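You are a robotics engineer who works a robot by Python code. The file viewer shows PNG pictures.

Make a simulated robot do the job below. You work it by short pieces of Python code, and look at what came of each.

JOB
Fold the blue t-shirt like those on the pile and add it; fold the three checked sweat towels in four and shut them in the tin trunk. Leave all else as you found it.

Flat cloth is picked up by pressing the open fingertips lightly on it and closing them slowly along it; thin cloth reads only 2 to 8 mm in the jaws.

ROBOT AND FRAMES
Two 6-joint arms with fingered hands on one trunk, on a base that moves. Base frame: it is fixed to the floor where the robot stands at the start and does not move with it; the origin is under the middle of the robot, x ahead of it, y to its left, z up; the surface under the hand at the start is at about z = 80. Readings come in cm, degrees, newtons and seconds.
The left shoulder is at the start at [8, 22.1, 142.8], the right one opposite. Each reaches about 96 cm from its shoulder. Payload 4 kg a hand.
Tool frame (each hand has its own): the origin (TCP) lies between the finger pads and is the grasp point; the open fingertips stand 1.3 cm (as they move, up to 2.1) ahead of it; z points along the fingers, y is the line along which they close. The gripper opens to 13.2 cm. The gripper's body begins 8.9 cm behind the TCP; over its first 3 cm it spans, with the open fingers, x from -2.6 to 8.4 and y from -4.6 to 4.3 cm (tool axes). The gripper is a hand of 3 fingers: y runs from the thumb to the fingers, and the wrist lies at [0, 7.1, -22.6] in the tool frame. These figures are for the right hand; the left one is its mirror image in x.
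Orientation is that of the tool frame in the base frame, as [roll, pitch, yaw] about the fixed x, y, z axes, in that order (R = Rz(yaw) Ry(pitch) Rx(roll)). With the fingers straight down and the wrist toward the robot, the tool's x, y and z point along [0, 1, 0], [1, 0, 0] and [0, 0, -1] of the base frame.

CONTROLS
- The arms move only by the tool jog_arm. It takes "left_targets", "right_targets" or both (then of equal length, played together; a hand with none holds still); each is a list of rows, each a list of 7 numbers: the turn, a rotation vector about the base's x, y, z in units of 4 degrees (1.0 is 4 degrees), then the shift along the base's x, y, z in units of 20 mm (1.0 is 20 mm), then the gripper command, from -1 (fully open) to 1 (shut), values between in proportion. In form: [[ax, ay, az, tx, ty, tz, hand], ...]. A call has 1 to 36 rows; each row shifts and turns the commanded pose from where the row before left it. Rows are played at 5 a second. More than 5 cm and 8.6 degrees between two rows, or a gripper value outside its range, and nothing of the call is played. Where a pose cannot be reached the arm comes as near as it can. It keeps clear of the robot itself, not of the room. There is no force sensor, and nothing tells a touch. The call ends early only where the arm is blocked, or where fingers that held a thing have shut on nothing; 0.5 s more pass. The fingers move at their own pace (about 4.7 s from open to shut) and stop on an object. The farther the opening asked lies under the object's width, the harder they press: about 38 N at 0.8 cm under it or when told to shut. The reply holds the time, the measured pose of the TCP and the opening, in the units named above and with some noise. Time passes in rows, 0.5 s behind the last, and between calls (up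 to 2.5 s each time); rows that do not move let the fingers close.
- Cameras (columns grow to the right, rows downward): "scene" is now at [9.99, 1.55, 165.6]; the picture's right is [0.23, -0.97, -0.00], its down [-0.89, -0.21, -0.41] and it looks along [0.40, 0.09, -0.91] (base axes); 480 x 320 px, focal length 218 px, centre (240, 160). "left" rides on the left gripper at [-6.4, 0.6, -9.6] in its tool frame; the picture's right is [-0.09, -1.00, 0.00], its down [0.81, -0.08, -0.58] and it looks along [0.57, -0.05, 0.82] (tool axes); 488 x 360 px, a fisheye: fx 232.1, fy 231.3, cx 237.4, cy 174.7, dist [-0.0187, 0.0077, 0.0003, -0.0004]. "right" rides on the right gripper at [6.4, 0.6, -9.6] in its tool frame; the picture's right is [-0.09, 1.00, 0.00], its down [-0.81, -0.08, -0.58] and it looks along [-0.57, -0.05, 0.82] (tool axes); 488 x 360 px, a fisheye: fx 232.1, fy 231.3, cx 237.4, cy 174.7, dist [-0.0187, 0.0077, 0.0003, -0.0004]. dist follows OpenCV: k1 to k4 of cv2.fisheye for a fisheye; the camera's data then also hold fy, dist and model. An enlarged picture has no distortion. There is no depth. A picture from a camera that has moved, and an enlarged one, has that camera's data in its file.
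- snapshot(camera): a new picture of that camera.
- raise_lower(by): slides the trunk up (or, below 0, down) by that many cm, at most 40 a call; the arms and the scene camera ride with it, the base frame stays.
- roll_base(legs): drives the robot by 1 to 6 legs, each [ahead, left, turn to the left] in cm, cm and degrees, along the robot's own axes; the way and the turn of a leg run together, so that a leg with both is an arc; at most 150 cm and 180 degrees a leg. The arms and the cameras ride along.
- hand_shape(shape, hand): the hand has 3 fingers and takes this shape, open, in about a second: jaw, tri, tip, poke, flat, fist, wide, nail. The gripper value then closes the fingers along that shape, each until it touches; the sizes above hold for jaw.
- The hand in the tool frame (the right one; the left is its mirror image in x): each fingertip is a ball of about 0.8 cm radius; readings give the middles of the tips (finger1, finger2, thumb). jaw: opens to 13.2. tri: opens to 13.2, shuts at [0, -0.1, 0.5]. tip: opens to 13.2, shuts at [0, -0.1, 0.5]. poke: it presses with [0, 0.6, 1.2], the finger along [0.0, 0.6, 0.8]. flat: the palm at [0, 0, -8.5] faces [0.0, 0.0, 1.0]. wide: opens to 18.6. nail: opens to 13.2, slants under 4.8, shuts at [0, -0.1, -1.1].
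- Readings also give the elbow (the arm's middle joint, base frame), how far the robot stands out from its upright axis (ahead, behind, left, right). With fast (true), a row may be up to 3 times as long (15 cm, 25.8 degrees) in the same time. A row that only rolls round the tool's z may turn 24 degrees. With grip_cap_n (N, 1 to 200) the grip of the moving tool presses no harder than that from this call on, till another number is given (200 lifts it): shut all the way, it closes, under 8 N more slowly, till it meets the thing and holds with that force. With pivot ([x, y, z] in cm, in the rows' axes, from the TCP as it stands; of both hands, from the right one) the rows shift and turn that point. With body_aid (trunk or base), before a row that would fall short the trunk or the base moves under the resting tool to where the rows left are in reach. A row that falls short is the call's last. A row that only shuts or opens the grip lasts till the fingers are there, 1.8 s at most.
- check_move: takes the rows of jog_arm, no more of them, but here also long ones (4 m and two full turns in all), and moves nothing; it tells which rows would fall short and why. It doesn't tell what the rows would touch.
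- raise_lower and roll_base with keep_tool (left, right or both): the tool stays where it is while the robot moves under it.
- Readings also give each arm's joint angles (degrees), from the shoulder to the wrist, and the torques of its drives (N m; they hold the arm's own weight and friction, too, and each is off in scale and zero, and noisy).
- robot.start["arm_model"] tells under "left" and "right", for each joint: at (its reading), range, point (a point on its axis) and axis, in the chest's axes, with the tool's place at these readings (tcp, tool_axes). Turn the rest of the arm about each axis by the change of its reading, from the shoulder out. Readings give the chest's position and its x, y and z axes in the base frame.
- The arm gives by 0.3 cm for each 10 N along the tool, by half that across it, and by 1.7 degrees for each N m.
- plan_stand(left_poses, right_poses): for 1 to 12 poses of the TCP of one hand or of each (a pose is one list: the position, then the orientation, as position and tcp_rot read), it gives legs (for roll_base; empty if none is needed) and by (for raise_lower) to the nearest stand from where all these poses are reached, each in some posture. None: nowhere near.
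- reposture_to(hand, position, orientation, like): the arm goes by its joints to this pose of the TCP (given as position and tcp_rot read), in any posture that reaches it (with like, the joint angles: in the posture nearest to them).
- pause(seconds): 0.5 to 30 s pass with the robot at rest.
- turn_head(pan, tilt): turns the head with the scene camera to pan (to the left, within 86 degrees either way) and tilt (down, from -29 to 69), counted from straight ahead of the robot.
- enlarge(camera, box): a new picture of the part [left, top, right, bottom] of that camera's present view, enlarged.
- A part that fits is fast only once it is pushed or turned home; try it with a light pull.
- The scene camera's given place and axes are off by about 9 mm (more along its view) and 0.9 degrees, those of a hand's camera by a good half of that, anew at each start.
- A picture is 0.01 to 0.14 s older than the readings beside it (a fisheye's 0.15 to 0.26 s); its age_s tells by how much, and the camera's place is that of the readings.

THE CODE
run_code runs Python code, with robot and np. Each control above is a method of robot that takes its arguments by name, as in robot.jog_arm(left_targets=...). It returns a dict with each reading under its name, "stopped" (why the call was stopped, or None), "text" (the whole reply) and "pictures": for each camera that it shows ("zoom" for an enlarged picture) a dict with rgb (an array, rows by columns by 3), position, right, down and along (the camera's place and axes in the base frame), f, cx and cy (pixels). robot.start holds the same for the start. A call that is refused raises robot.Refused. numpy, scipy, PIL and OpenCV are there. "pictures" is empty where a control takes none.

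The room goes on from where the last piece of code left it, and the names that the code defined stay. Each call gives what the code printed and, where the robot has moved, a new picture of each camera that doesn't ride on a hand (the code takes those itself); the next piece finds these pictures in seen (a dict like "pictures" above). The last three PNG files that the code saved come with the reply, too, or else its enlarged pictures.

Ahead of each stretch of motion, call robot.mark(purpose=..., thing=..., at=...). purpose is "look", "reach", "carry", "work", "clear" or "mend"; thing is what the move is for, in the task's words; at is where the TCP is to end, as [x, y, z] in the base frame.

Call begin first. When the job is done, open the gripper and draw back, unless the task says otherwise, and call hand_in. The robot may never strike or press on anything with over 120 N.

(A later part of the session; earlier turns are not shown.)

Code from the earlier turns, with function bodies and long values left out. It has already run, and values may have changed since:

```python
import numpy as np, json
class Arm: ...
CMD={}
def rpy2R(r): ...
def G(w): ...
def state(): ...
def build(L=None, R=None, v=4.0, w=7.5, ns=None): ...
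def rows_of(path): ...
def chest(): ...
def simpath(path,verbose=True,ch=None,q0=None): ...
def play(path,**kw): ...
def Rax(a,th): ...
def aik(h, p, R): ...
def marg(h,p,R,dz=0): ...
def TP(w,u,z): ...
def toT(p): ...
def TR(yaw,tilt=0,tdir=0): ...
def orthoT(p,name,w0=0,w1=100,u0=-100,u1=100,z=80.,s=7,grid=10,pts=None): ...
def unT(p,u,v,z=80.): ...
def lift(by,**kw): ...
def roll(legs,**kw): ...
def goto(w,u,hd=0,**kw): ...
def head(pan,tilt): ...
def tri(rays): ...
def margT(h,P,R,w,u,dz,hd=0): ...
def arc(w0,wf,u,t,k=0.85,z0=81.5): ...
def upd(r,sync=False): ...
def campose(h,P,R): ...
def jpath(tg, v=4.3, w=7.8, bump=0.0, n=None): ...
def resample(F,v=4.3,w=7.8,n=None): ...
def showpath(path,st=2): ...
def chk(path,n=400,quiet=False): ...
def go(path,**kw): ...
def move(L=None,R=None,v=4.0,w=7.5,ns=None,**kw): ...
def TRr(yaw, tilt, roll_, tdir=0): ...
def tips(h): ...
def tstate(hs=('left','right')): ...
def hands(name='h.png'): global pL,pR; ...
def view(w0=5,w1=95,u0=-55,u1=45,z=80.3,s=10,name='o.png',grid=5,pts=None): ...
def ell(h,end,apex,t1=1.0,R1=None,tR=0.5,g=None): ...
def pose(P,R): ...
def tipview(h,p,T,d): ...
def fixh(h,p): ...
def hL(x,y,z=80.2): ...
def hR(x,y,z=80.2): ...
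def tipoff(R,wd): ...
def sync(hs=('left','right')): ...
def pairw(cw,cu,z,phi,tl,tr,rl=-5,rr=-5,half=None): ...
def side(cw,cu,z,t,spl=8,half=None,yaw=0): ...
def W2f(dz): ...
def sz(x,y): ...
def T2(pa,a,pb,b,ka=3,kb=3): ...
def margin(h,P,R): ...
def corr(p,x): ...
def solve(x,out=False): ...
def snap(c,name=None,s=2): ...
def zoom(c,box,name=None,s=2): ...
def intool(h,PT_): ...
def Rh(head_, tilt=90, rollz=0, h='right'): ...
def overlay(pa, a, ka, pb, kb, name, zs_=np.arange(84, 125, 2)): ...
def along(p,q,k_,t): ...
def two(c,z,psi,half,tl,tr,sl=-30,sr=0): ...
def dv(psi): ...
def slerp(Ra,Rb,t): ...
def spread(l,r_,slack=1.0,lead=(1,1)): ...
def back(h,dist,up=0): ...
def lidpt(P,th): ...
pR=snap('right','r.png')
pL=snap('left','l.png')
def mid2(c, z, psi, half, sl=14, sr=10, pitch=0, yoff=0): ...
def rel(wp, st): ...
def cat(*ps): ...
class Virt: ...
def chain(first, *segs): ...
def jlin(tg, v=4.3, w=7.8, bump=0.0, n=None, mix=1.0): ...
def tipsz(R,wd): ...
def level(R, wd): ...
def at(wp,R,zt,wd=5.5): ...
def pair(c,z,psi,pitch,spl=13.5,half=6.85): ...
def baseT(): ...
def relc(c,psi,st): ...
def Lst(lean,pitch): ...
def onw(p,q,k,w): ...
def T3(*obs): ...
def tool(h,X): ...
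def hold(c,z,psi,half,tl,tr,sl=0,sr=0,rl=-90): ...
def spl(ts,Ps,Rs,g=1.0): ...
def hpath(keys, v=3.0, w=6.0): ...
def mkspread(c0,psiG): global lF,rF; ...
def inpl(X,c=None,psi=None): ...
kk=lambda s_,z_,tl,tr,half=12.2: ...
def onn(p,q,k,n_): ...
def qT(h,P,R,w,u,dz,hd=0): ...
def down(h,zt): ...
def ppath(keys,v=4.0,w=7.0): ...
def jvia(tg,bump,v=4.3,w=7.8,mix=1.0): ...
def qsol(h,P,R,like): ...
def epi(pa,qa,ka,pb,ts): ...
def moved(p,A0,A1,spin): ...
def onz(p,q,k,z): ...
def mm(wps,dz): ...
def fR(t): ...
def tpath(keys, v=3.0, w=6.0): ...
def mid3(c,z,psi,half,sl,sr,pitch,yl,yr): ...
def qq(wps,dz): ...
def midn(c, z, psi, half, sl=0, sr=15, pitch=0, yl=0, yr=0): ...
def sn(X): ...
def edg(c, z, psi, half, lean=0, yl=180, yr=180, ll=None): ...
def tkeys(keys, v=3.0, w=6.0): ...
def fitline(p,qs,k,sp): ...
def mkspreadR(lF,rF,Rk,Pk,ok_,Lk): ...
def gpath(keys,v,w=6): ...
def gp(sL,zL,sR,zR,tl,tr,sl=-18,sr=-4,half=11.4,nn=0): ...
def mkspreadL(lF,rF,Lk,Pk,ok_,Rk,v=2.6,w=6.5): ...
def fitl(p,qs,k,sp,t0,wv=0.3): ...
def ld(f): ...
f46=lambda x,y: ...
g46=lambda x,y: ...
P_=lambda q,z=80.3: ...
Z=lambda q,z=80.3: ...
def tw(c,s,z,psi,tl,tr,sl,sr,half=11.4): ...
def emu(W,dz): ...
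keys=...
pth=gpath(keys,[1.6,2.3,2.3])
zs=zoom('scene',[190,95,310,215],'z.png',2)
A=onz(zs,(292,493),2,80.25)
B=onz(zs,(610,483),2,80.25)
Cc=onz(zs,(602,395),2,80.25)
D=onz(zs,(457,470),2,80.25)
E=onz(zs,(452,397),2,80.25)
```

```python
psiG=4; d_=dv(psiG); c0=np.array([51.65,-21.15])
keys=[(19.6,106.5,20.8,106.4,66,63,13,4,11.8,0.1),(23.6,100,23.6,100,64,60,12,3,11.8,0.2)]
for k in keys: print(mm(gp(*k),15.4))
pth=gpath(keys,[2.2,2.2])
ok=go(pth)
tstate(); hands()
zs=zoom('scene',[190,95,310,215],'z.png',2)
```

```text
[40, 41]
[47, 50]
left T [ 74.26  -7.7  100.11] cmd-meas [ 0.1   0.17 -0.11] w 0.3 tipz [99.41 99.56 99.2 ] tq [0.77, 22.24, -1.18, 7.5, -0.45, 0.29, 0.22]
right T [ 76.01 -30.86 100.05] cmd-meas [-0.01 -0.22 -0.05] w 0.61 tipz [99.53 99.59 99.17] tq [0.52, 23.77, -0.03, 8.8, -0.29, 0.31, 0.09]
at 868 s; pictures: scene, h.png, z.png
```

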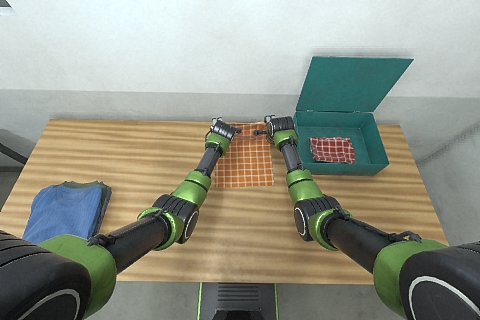

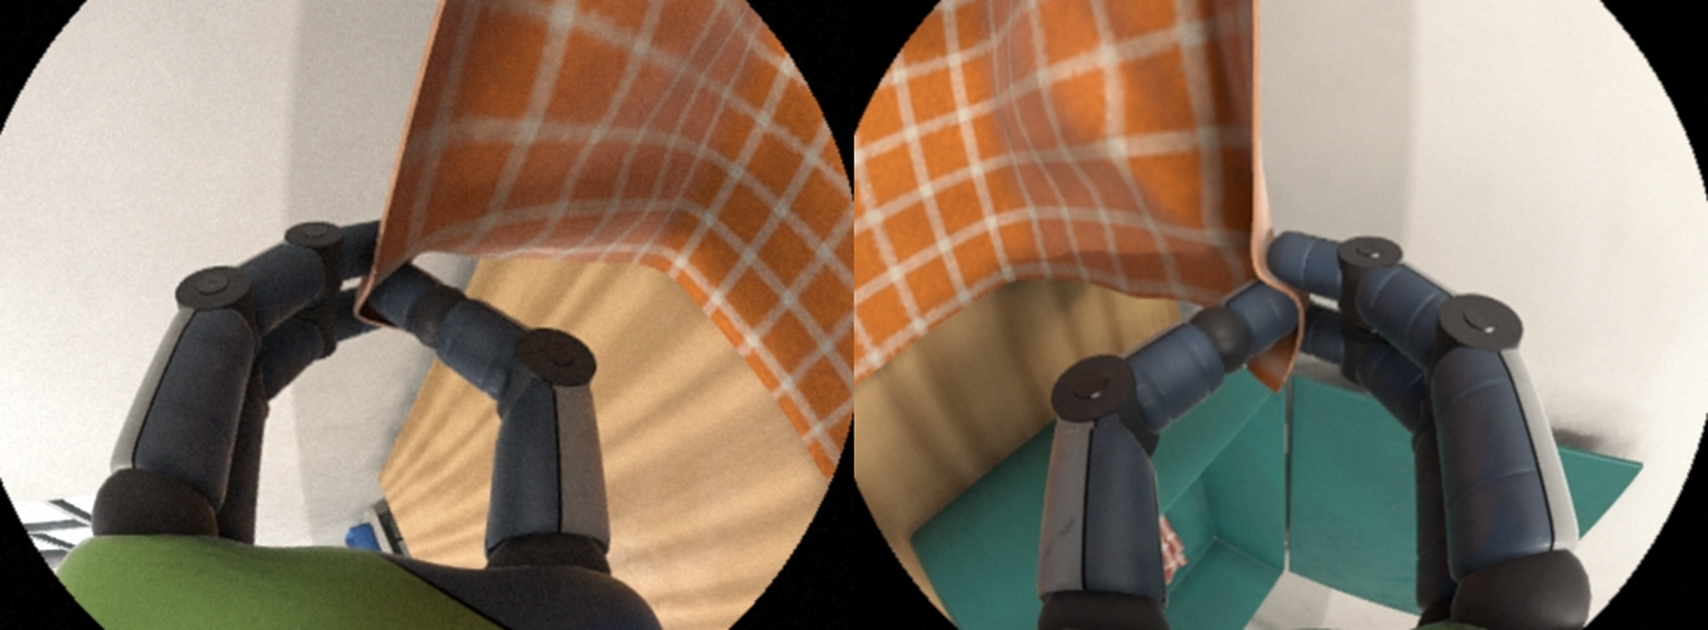

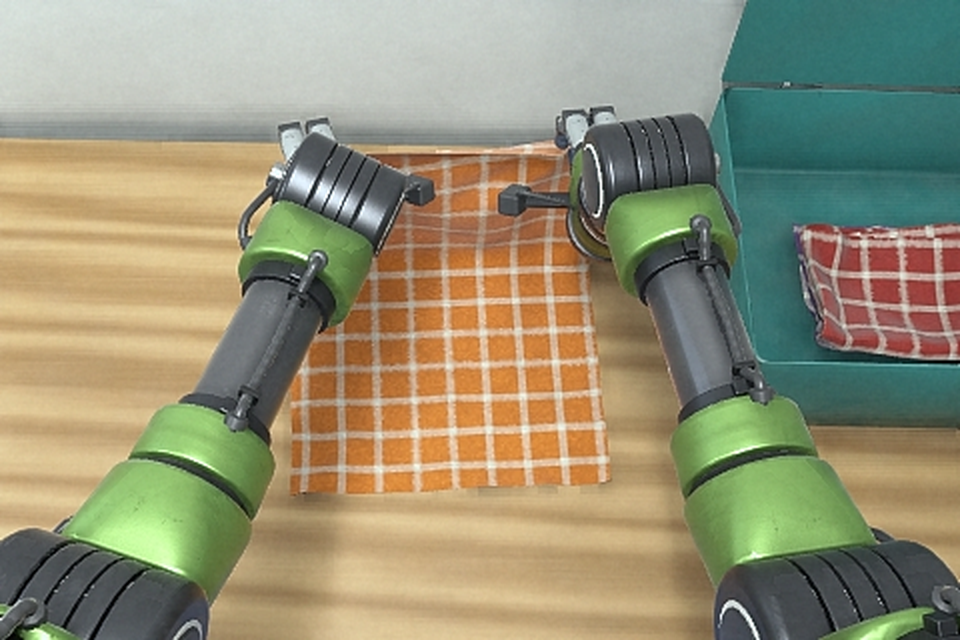

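```python
st=[inpl(onz(zs,q,2,80.25)) for q in [(456,468),(454,433),(452,398),(450,365),(449,334),(448,303),(447,272)]]; print([x.tolist() for x in st])
print(inpl(onz(zs,(292,493),2,80.25)),inpl(onz(zs,(610,483),2,80.25)),inpl(onz(zs,(590,290),2,80.25)),inpl(onz(pL,(700,305),1.75,80.25)))
keys=[(19.8,99.8,19.8,99.8,62,58,11,3,11.75,0.2),(15.2,96.8,15.2,96.8,59,56,9,2,11.7,0.2),(10.8,92.2,10.8,92.2,56,54,7,1,11.7,0.2),(7.0,87.5,7.0,87.5,53,52,5,0,11.65,0.2),(4.7,84,4.7,84,50,50,4,0,11.65,0.2)]
for k in keys: print(mm(gp(*k),15.4))
pth=gpath(keys,[2.3,2.2,2.0,1.7,1.2])
robot.mark(purpose='work',thing='orange sweat towel',at=[float(x) for x in pth['right'][-1][0].round(1)])
ok=go(pth)
tstate(); hands()
zs=zoom('scene',[200,125,290,200],'z.png',2)
```

```text
[[2.1, -0.5, 80.2], [5.6, -0.5, 80.2], [9.2, -0.5, 80.2], [12.7, -0.5, 80.2], [16.1, -0.6, 80.2], [19.6, -0.6, 80.2], [23.2, -0.7, 80.2]]
[ 0.2 14.6 80.2] [  0.  -14.5  80.2] [ 20.6 -14.9  80.2] [19.8 14.6 80.2]
[48, 45]
[47, 45]
[50, 49]
[54, 54]
[49, 51]
left T [55.45 -9.1  84.15] cmd-meas [ 0.06  0.1  -0.15] w 0.3 tipz [83.3  83.54 83.44] tq [0.45, 11.63, -0.63, 5.97, -0.17, 0.06, 0.13]
right T [ 57.14 -32.06  84.03] cmd-meas [-0.   -0.18 -0.03] w 0.61 tipz [83.33 83.48 83.18] tq [0.54, 13.23, -0.06, 8.7, -0.13, -0.1, 0.0]
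at 872 s; pictures: scene, h.png, z.png
```

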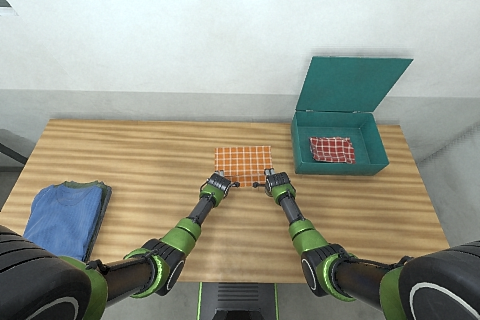

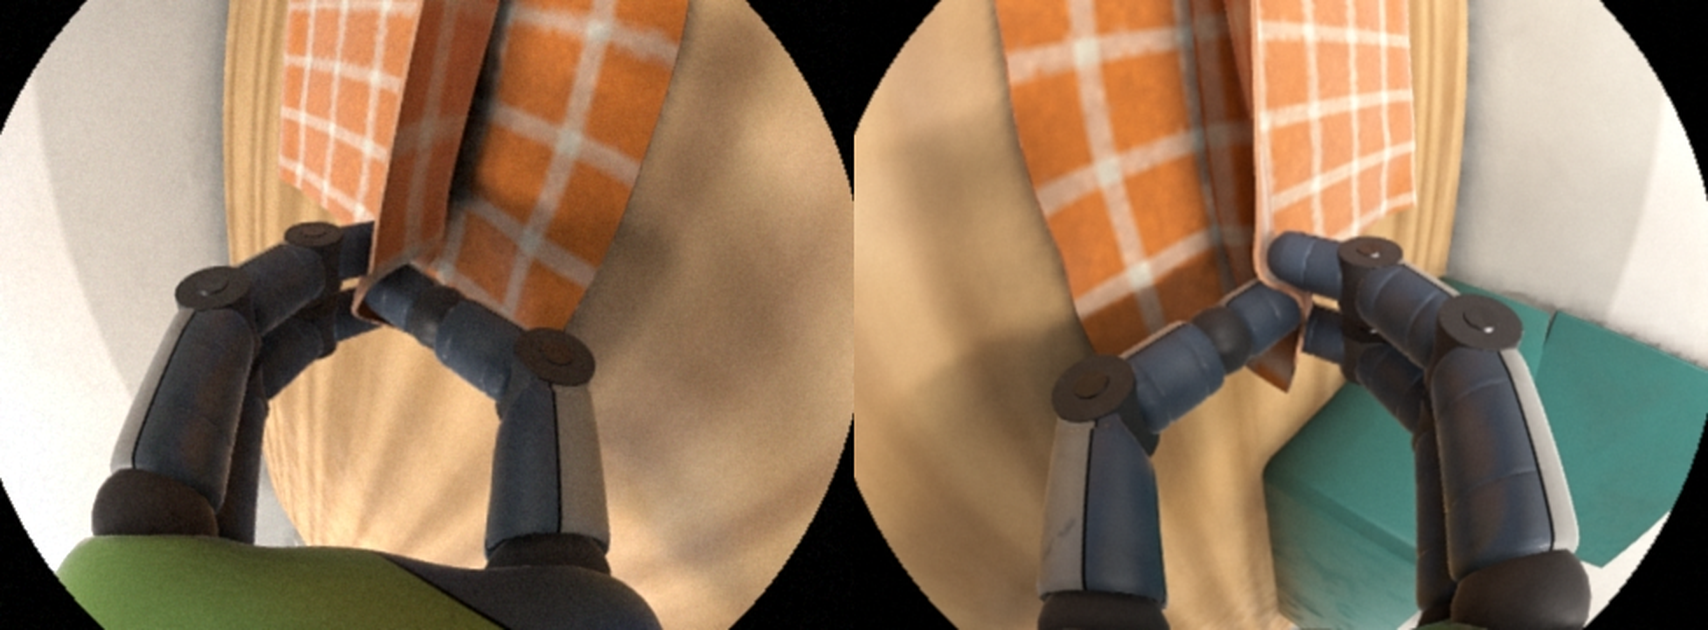

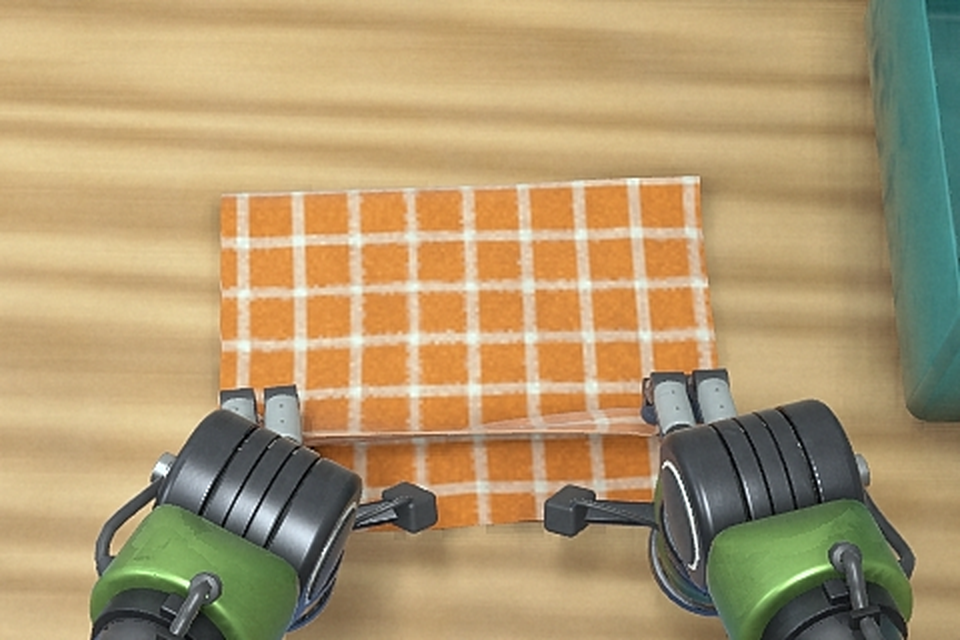

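```python
for nm,q,z in [('creaseL',(221,194),81),('creaseR',(700,177),81),('6L',(243,243),80.8),('6M',(470,236),80.8),('6R',(697,232),80.8),('4L',(243,346),80.6),('4M',(474,340),80.6),('4R',(705,335),80.6),('3M',(476,390),80.8),('sideL',(220,380),80.6),('sideR',(718,360),80.6),('low1',(482,487),80.25),('lowhem',(485,524),80.25)]:
    print(nm,inpl(onz(zs,q,2,z)))
```

```text
creaseL [22.2 14.8 81. ]
creaseR [ 22.3 -15.1  81. ]
6L [18.7 13.4 80.8]
6M [18.7 -0.5 80.8]
6R [ 18.5 -14.5  80.8]
4L [11.8 13.4 80.6]
4M [11.6 -0.4 80.6]
4R [ 11.5 -14.2  80.6]
3M [ 8.3 -0.3 80.8]
sideL [ 9.6 14.8 80.6]
sideR [  9.8 -14.8  80.6]
low1 [ 2.3 -0.3 80.2]
lowhem [ 0.1 -0.4 80.2]
at 872 s; pictures: none, as the robot has not moved
```

```python
robot.mark(purpose='clear',thing='orange sweat towel',at=[float(x) for x in back('right',9,5).round(1)])
ok=move(L=[(back('left',0.5,-0.2),None,G(2.8)),(back('left',5.8,0),None,G(3.0)),(back('left',9,5),None,G(4))],
        R=[(back('right',0.5,-0.2),None,G(2.8)),(back('right',5.8,0),None,G(3.0)),(back('right',9,5),None,G(4))],v=[1,1.1,2.5],ns=[6,0,0])
tstate(); hands()
zs=zoom('scene',[200,130,290,205],'z.png',2)
```

```text
left T [ 46.53 -10.28  89.14] cmd-meas [ 0.07  0.03 -0.14] w 3.95 tipz [90.18 90.23 85.77] tq [-0.46, 6.12, 0.17, 7.44, -0.19, 0.22, 0.01]
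right T [ 48.09 -32.73  89.13] cmd-meas [ 0.07 -0.14 -0.13] w 3.8 tipz [90.04 89.97 85.83] tq [-0.68, 5.1, -0.09, 9.15, -0.18, 0.07, 0.03]
at 876 s; pictures: scene, h.png, z.png
```

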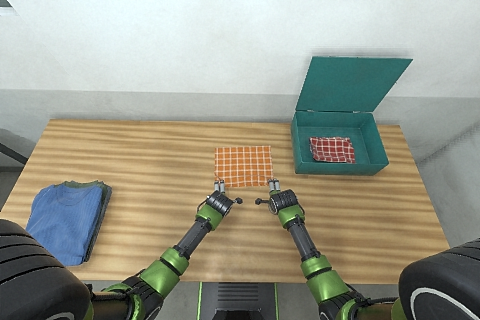

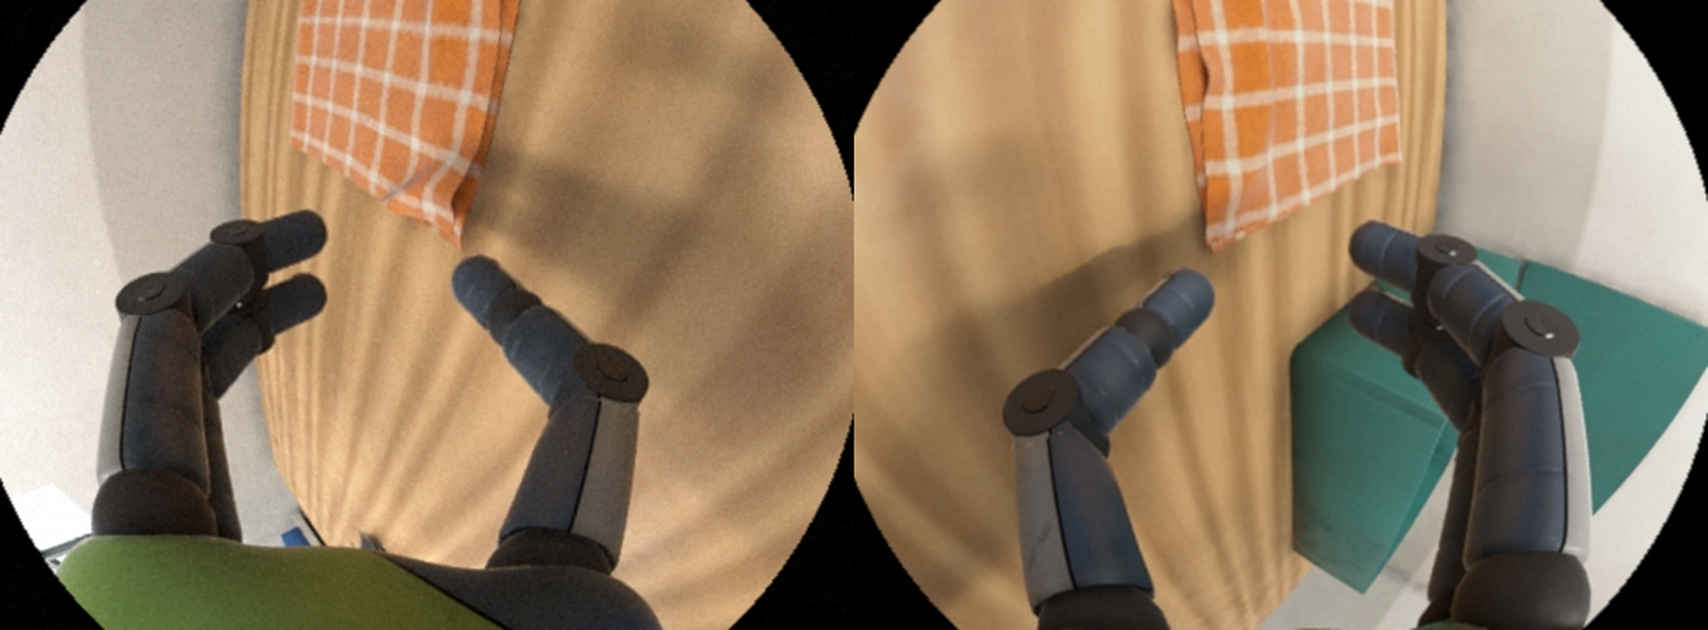

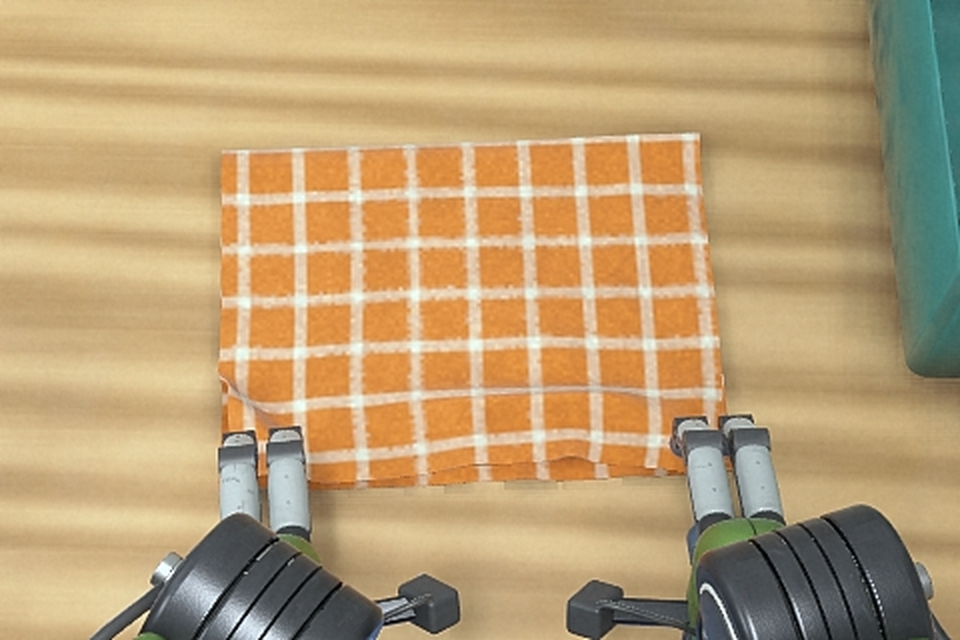

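```python
cM=c0+11.2*d_-0.05*dv(psiG+90); psiM=psiG-180.2
cP=cM-0.6*dv(psiM); print(cM,cP)
for dz in(-3,-6,-9):
    for sl,sr in((5,20),(0,24),(-3,27)):
        W=mid2(cP,81.3,psiM,7.2,sl,sr); W2=mid2(cP,88,psiM,7.0,sl,sr); W3=mid2(cP,97,psiM,7.0,sl,sr); print(dz,sl,sr,mm(W,dz),mm(W2,dz),mm(W3,dz),qq(W,dz))
```

```text
[ 62.82620519 -20.4186057 ] [ 63.42488607 -20.37884136]
-3 5 20 [-99, 15] [23, 8] [24, -2] [None, (-35, 81, -44, -100, -56)]
-3 0 24 [5, 17] [33, 10] [25, 1] [(-15, 19, 44, -63, 90), (-36, 83, -46, -98, -52)]
-3 -3 27 [18, 19] [38, 12] [26, 2] [(-16, 32, 41, -65, 93), (-37, 83, -47, -96, -50)]
-6 5 20 [-99, 12] [30, 4] [21, -5] [None, (-35, 86, -45, -103, -59)]
-6 0 24 [22, 14] [33, 7] [22, -2] [(-15, 36, 40, -71, 98), (-36, 88, -46, -101, -56)]
-6 -3 27 [29, 16] [34, 8] [23, 0] [(-16, 43, 39, -71, 98), (-37, 89, -48, -99, -53)]
-9 5 20 [19, 8] [28, 1] [18, -7] [(-15, 33, 41, -76, 101), (-35, 90, -46, -107, -63)]
-9 0 24 [31, 11] [29, 4] [19, -5] [(-15, 45, 39, -77, 102), (-36, 92, -47, -104, -60)]
-9 -3 27 [36, 12] [30, 5] [20, -3] [(-16, 50, 38, -76, 102), (-37, 93, -48, -103, -57)]
at 876 s; pictures: none, as the robot has not moved
```

```python
dzn=chest()[0][2]-142.8; drop=dzn+5; print(dzn)
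W=mid2(cP,85.7+drop,psiM,7.3,-1,25)
RL,RR=level(W[0][1],4),level(W[1][1],4)
pth=jlin({'left':(W[0][0],RL,G(5.5)),'right':(W[1][0],RR,G(5.5))},bump=0)
showpath(pth,2); simpath(pth); print(chk(pth))
for i in range(0,len(pth['left']),2):
    L_,R_=pth['left'][i],pth['right'][i]
    cl=L_[0]+L_[1]@[-7.5,0.6,-10.5]; cr=R_[0]+R_[1]@[7.5,0.6,-10.5]
    segs=lambda p:[p[0]+p[1]@[0,y,z] for y,z in((0,0),(0,-6),(0,-12),(0,-18),(0,-22.6),(7,-22.6))]
    print(i,round(np.linalg.norm(cl-cr),1),round(min(np.linalg.norm(a-b) for a in segs(L_)+[cl] for b in segs(R_)+[cr]),1),end=' | ')
```

```text
15.469999999999999
left [[48, -11, 90], [52, -12, 93], [55, -14, 95], [59, -15, 98], [63, -17, 101], [67, -18, 103], [71, -20, 106]]
right [[49, -32, 90], [50, -30, 93], [51, -29, 95], [52, -27, 98], [54, -25, 101], [55, -23, 103], [56, -21, 106]]
left rows 13 maxerr 0.01 bad [] qmin [-31.  -9.   0.  44.  -3. -83.  45.] qmax [-16.  44.   0.  87.  38. -71. 103.] end [-16.  44.   0.  44.  38. -76. 103.] step 9
right rows 13 maxerr 0.00 bad [] qmin [ -34.  -14.    0.   92.  -42. -102.  -59.] qmax [-17.   9.   0. 100.  -5. -69.   9.] end [ -34.    9.    0.   95.  -42. -102.  -59.] step 6
every row is in reach
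True
0 6.9 6.9 | 2 10.5 10.5 | 4 16.0 11.2 | 6 21.3 10.8 | 8 26.0 11.5 | 10 30.0 12.7 | 12 33.4 14.6 |
at 876 s; pictures: scene
```

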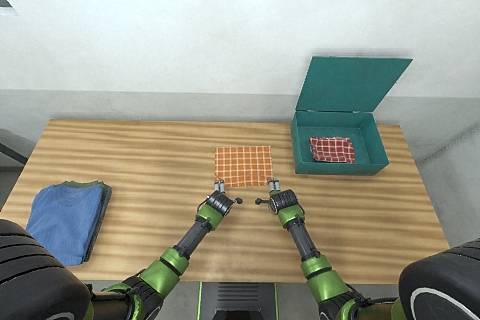

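```python
pth=jlin({'left':(W[0][0],RL,G(5.5)),'right':(W[1][0]+TP(*(4*dv(psiM+90)),0),RR,G(5.5))},bump=0)
robot.mark(purpose='reach',thing='orange sweat towel',at=[float(x) for x in (W[0][0]-[0,0,drop+4.4]).round(1)])
ok=go(pth)
if ok: lift(-float(drop))
tstate(); hands()
for h in('left','right'): print(h,[sn(t).tolist() for t in tips(h)])
```

```text
left T [ 70.67 -19.93  85.87] cmd-meas [0. 0. 0.] w 5.43 tipz [84.68 84.59 84.62] tq [-0.68, 30.17, -0.49, 7.3, 0.85, 0.09, -0.1]
right T [ 56.37 -24.73  85.89] cmd-meas [0. 0. 0.] w 5.4 tipz [84.39 85.41 84.3 ] tq [-0.34, 17.1, -0.48, 8.24, -0.4, 0.09, 0.05]
left [[-9.0, -3.5], [-6.7, -3.5], [-7.9, 3.6]]
right [[7.6, 0.2], [5.4, 0.4], [6.6, 7.5]]
at 883 s; pictures: scene, h.png
```

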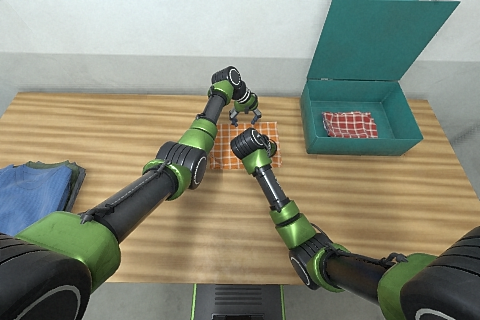

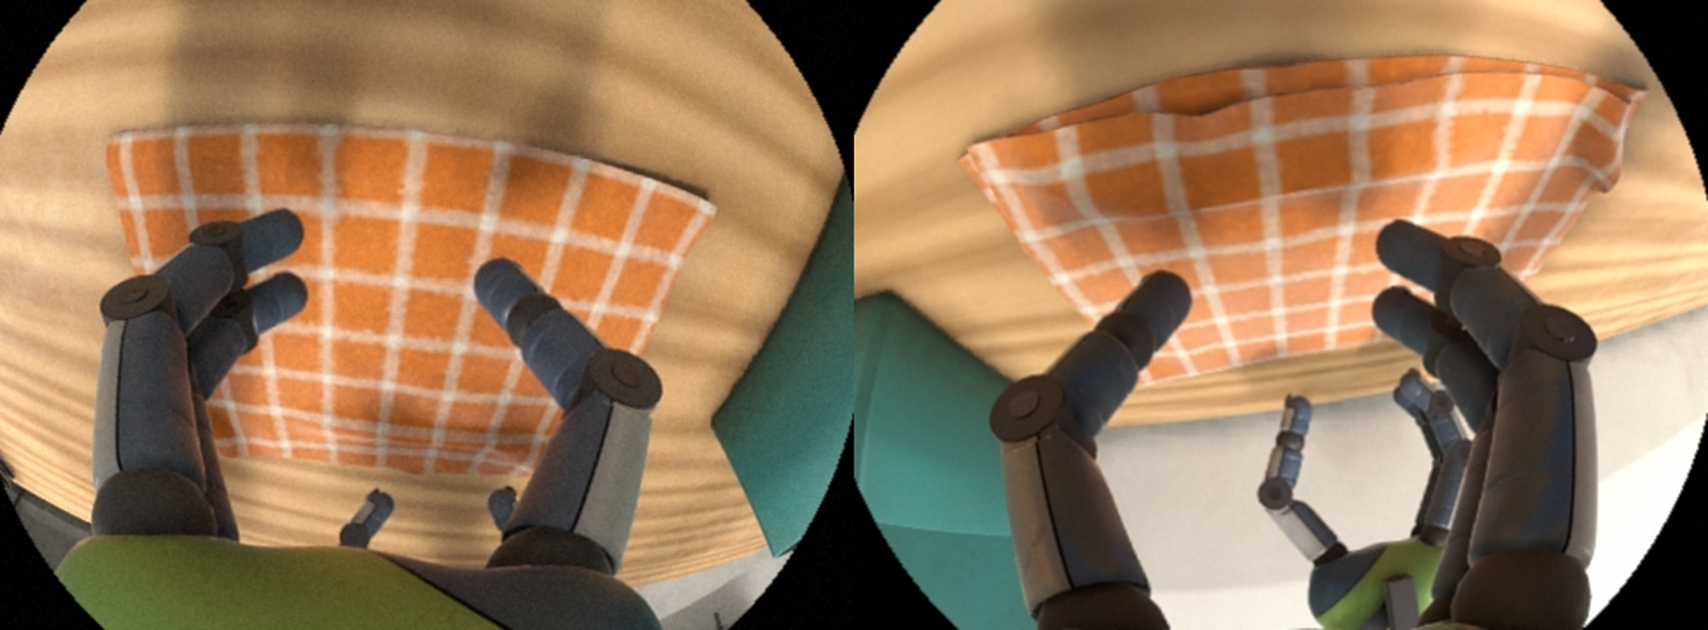

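```python
for nm,q in dict(crease5=(418,133),x6=(410,208),x5=(403,281),x4=(397,336),cornL=(108,140),cornR=(715,207),sL=(118,205),sR=(684,255)).items(): print('L',nm,sn(onz(pL,q,1.75,80.8)))
for nm,q in dict(lowhem=(1357,58),hem=(1360,86),x1=(1360,123),x2=(1358,183),cornA=(960,157),cornB=(1647,92)).items(): print('R',nm,sn(onz(pR,(q[0]-854,q[1]),1.75,80.6)))
```

```text
L crease5 [-11.7   0.7]
L x6 [-8.4  0.6]
L x5 [-4.8  0.7]
L x4 [-1.5  0.6]
L cornL [-11.6 -14.4]
L cornR [-11.1  15.7]
L sL [ -8.1 -14.4]
L sR [-8.1 14.8]
R lowhem [11.3  0.4]
R hem [10.3  0.3]
R x1 [8.7 0.2]
R x2 [5.7 0. ]
R cornA [11.2 14.4]
R cornB [ 11.2 -14.6]
at 883 s; pictures: none, as the robot has not moved
```

```python
dn=TP(*(0.2*dv(psiM+90)-0.2*dv(psiM)),0)
PL=down('left',79.9)+dn
robot.mark(purpose='reach',thing='orange sweat towel',at=[float(x) for x in PL.round(1)])
ok=move(L=[(PL+[0,0,1.2],None,None),(PL,None,None)],v=[2,0.6])
tstate(('left',))
ok=ok and move(L=[(None,None,G(0.4)),(None,None,1.0)],ns=[11,2])
tstate(('left',))
robot.mark(purpose='work',thing='orange sweat towel',at=[float(x) for x in (PL+[0,0,6.5]).round(1)])
ok=ok and move(L=[(PL+[0,0,6.8]+TP(*(0.6*dv(psiM)),0),None,None)],v=1.1)
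tstate(); hands()
zr=zoom('right',[130,30,380,280],'zr.png',2)
zl=zoom('left',[150,170,320,290],'zl.png',2)
```

```text
left T [ 70.97 -20.18  81.46] cmd-meas [-0.09  0.07 -0.28] w 5.47 tipz [80.27 80.17 80.21] tq [0.69, 26.38, -0.56, 5.23, 0.28, 0.18, -0.25]
left T [ 70.94 -20.15  81.28] cmd-meas [-0.06  0.04 -0.1 ] w 1.1 tipz [80.2  80.15 80.36] tq [0.06, 27.55, -1.19, 5.46, 0.47, 0.13, 0.08]
left T [ 70.27 -20.21  87.96] cmd-meas [0.01 0.06 0.02] w 1.06 tipz [86.88 86.83 87.22] tq [-0.24, 29.73, -1.0, 7.98, 0.64, 0.14, 0.09]
right T [ 56.38 -24.74  85.85] cmd-meas [-0.01  0.    0.04] w 5.4 tipz [84.35 85.37 84.26] tq [-0.86, 17.37, 0.22, 8.81, -0.48, 0.06, -0.19]
at 893 s; pictures: scene, h.png, zr.png, zl.png
```

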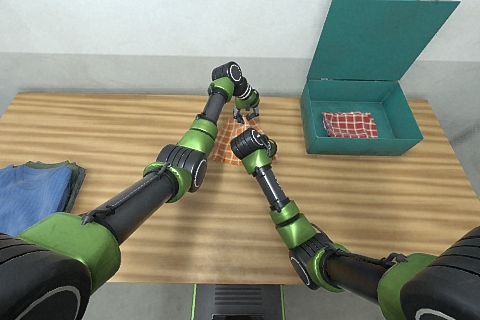

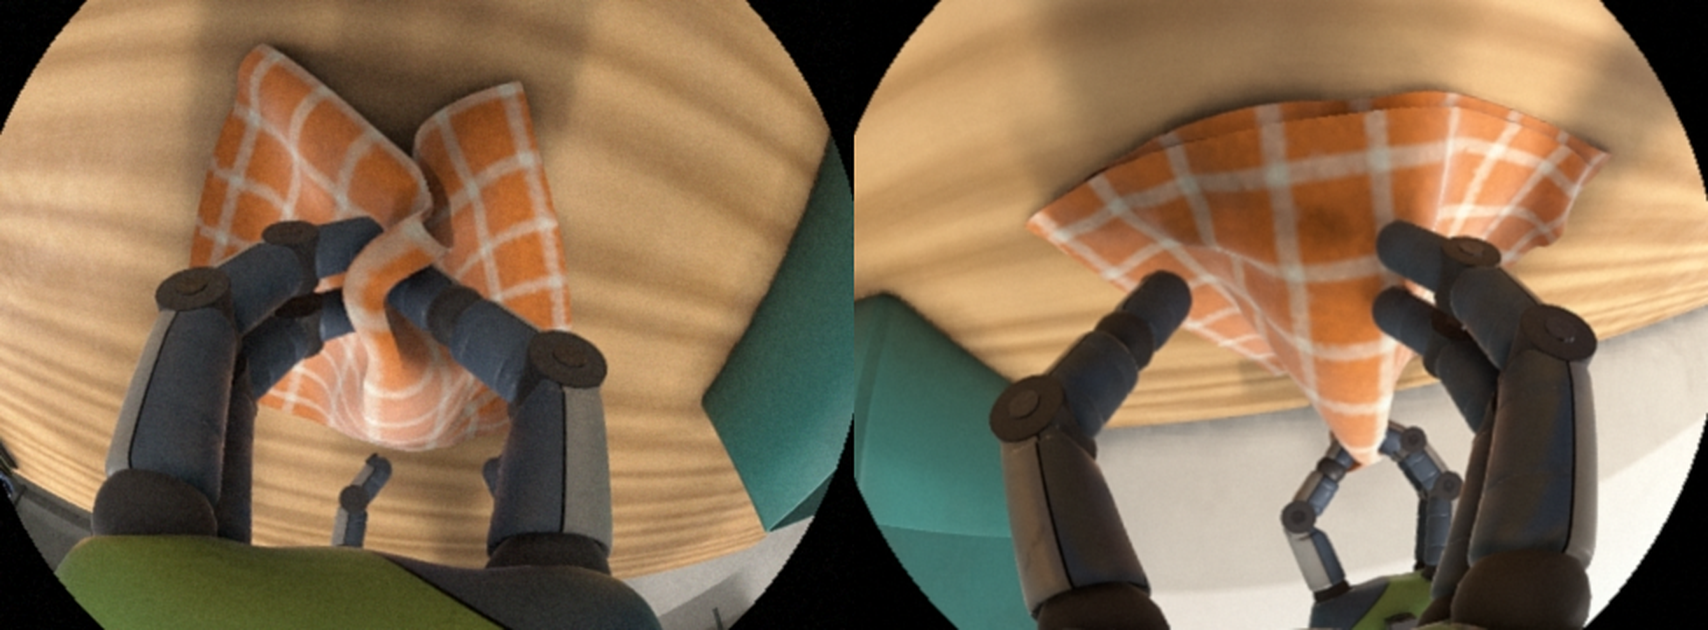

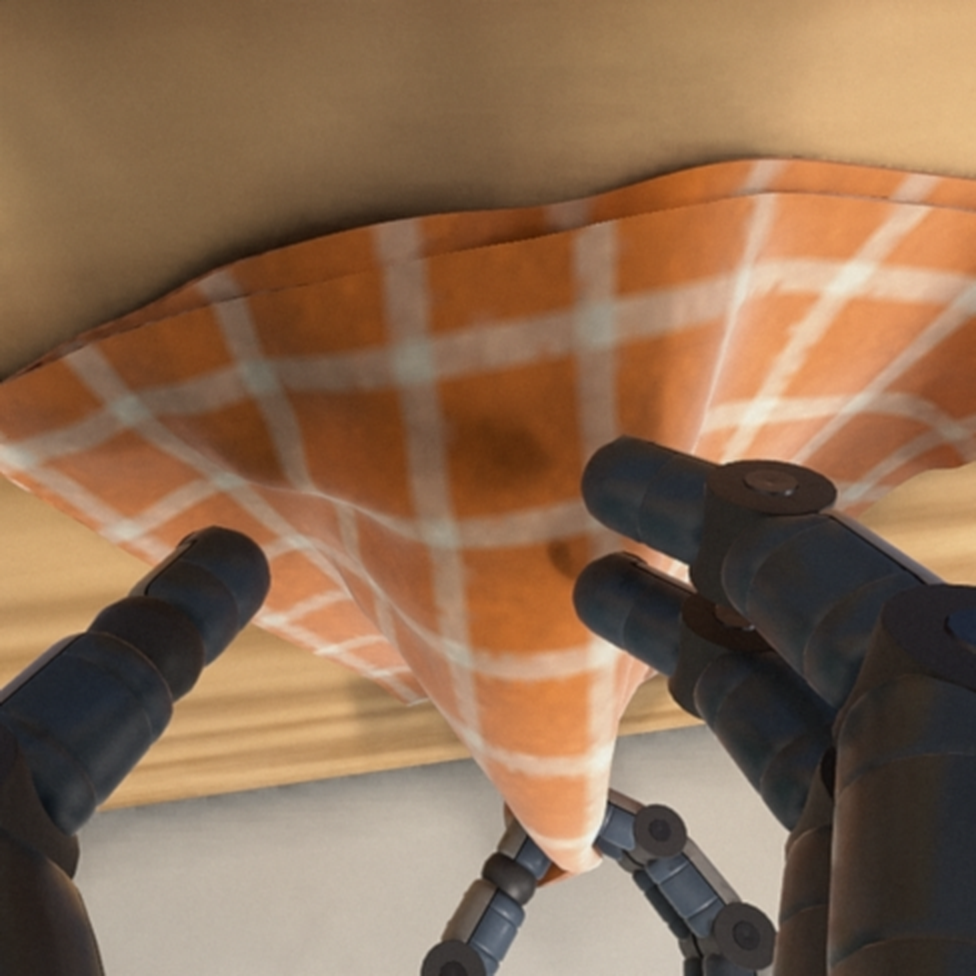

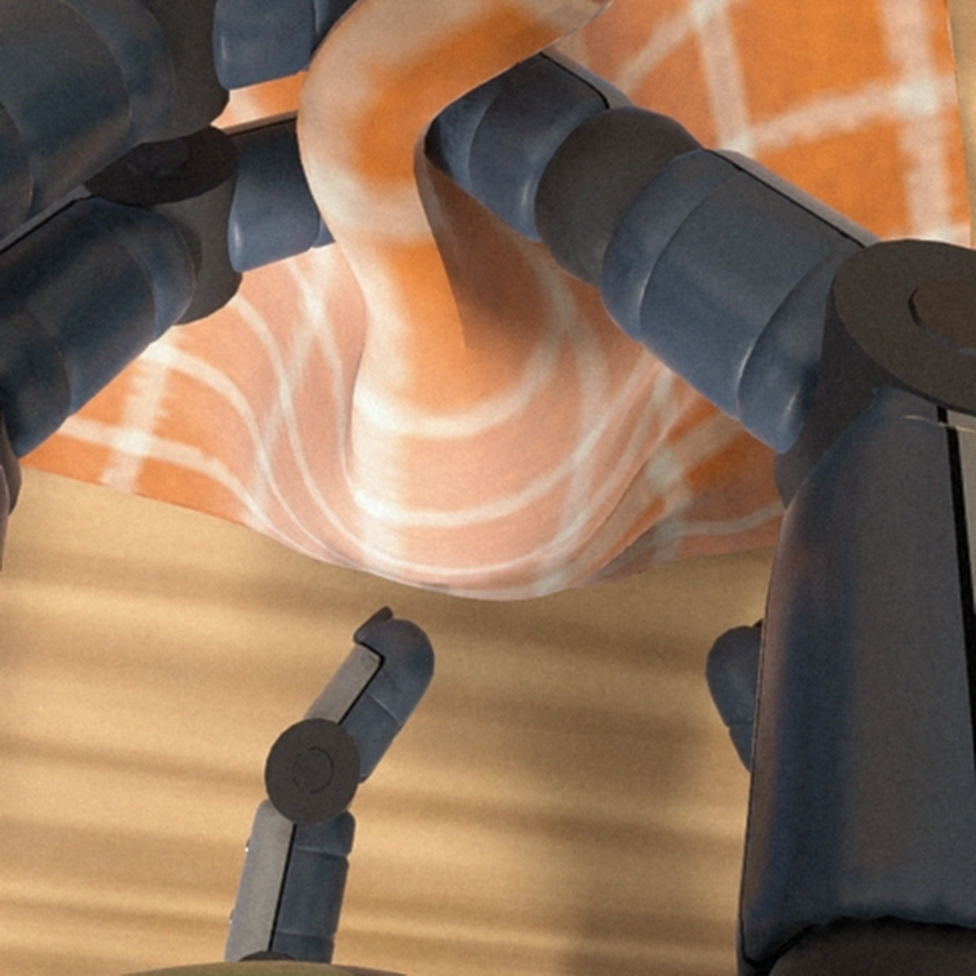

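```python
for nm,a,b in [('5x3',(598,655),(375,505)),('6x3',(457,652),(578,480)),('5x4',(597,762),(372,415)),('6x2',(445,535),(552,555)),('5x2',(598,520),(390,562))]:
    X,e=T3((zr,a,2),(zl,b,2)); print(nm,sn(X),X[2],e)
for nm,q,z in [('5x1',(597,328),82),('6x1',(412,365),82),('4x1',(745,277),81.2),('7x1',(255,378),81),('3x1',(845,277),80.7),('8x1',(125,410),80.7),('hem5',(595,225),81.6),('lowhem5',(568,202),81.2),('4x2',(705,420),81.5),('3x2',(765,408),80.7),('7x2',(300,490),81.5)]:
    print(nm,sn(onz(zr,q,2,z)))
print(sn(onz(pR,(1028-854,221),1.75,80.5)),sn(onz(pR,(1609-854,152),1.75,80.5)))
print([sn(t).tolist() for t in tips('right')])
```

```text
5x3 [ 1.9 -0. ] 86.1 [0.01, 0.01]
6x3 [1.7 3.3] 85.3 [0.13, 0.13]
5x4 [-1.8 -0.1] 87.6 [0.1, 0.1]
6x2 [5.3 3.3] 84.3 [0.11, 0.11]
5x2 [5.5 0.2] 84.6 [0.05, 0.05]
5x1 [ 8.  -0.1]
6x1 [7.9 3.4]
4x1 [ 8.  -3.3]
7x1 [7.3 6.6]
3x1 [ 7.2 -5.9]
8x1 [6.7 9.6]
hem5 [9.9 0.1]
lowhem5 [10.1  0.5]
4x2 [ 4.3 -3.6]
3x2 [ 3.5 -5.7]
7x2 [4.1 6.3]
[ 7.1 13.6] [  7.1 -14.1]
[[7.5, 0.2], [5.4, 0.4], [6.6, 7.5]]
at 893 s; pictures: none, as the robot has not moved
```

```python
tc=np.mean([np.mean([sn(t) for t in tips('right')[:2]],0),sn(tips('right')[2])],0); print(tc)
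off=TP(*((5.7-tc[0])*dv(psiM)+(0.2-tc[1])*dv(psiM+90)),0)
PR=down('right',80.5)+off; P0=CMD['right'][0].copy()
robot.mark(purpose='reach',thing='orange sweat towel',at=[float(x) for x in PR.round(1)])
ok=move(R=[(P0+[0,0,1.6]+off*0.3,None,G(6.0)),(P0+[0,0,1.2]+off,None,G(6.4)),(PR+[0,0,1.2],None,None),(PR,None,None)],v=[1.2,1.5,1.4,0.7])
tstate(('right',)); hands()
```

```text
[6.525 3.9  ]
right T [ 56.98 -20.9   82.06] cmd-meas [-0.04 -0.09  0.07] w 6.31 tipz [80.62 81.62 80.52] tq [-0.26, 17.5, -0.51, 8.9, -0.5, -0.02, -0.04]
at 895 s; pictures: scene, h.png
```

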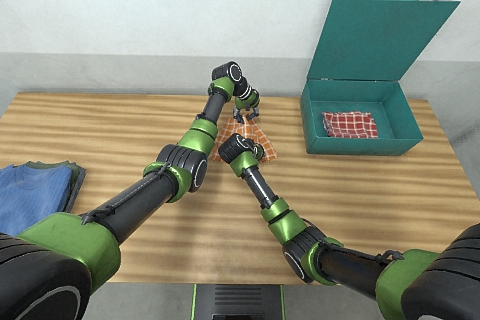

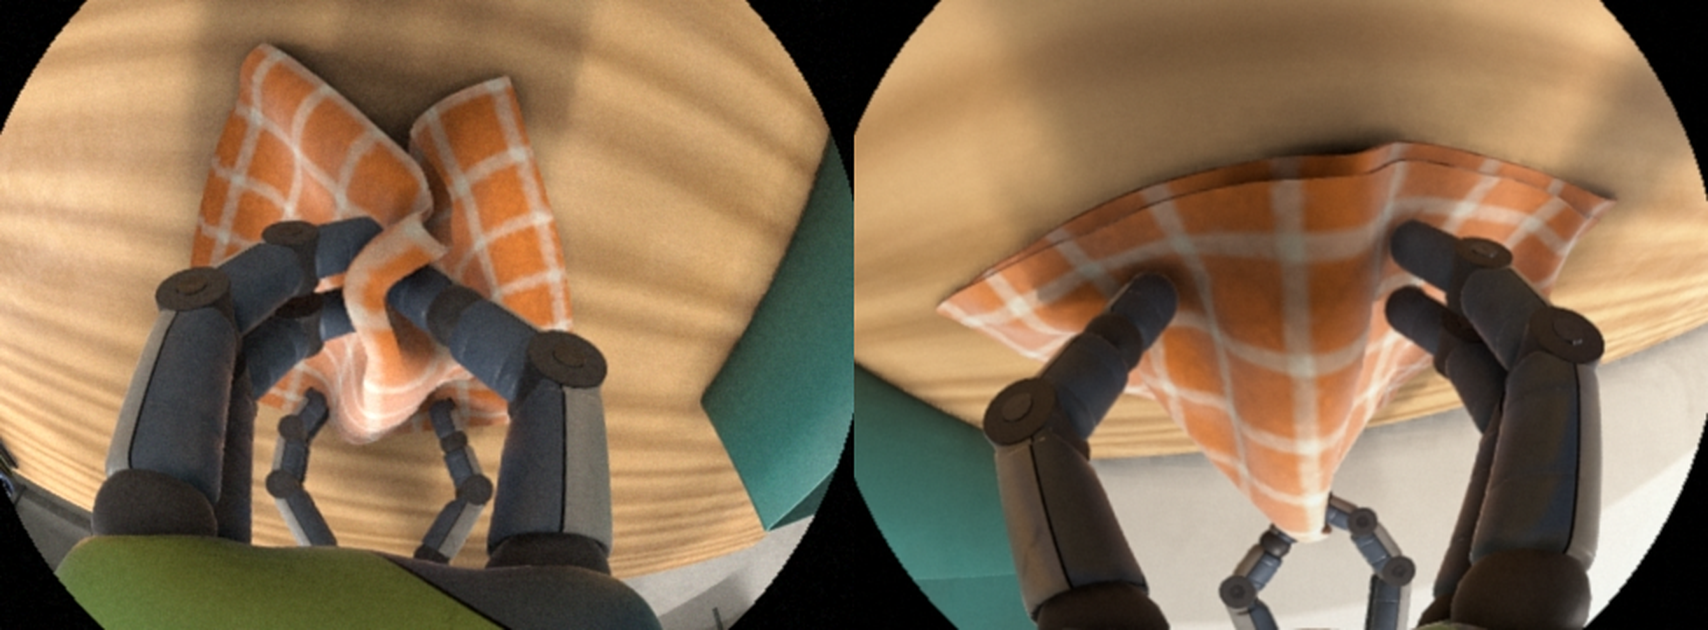

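```python
ok=move(R=[(None,None,G(0.4)),(None,None,1.0)],ns=[12,2])
tstate(('right',))
PR2=CMD['right'][0].copy(); PR2[2]=CMD['left'][0][2]-0.3; PR2+=TP(*(0.2*dv(psiM)),0)
robot.mark(purpose='work',thing='orange sweat towel',at=[float(x) for x in PR2.round(1)])
ok=ok and move(R=[(PR2,None,None)],v=1.2)
tstate(); hands()
zr=zoom('right',[90,10,360,280],'zr.png',2)
```

```text
right T [ 56.97 -20.9   82.06] cmd-meas [-0.03 -0.09  0.07] w 1.25 tipz [80.6  81.54 81.21] tq [0.13, 18.61, -0.64, 9.09, -0.43, -0.04, -0.19]
left T [ 70.28 -20.2   87.98] cmd-meas [0.   0.05 0.  ] w 1.06 tipz [86.9  86.85 87.13] tq [-0.84, 29.01, -0.25, 6.94, 0.81, 0.2, -0.02]
right T [ 56.74 -20.93  87.6 ] cmd-meas [ 0.01 -0.07  0.08] w 1.25 tipz [86.14 87.07 86.75] tq [-0.23, 19.39, -0.53, 8.66, -0.6, -0.1, -0.22]
at 901 s; pictures: scene, h.png, zr.png
```

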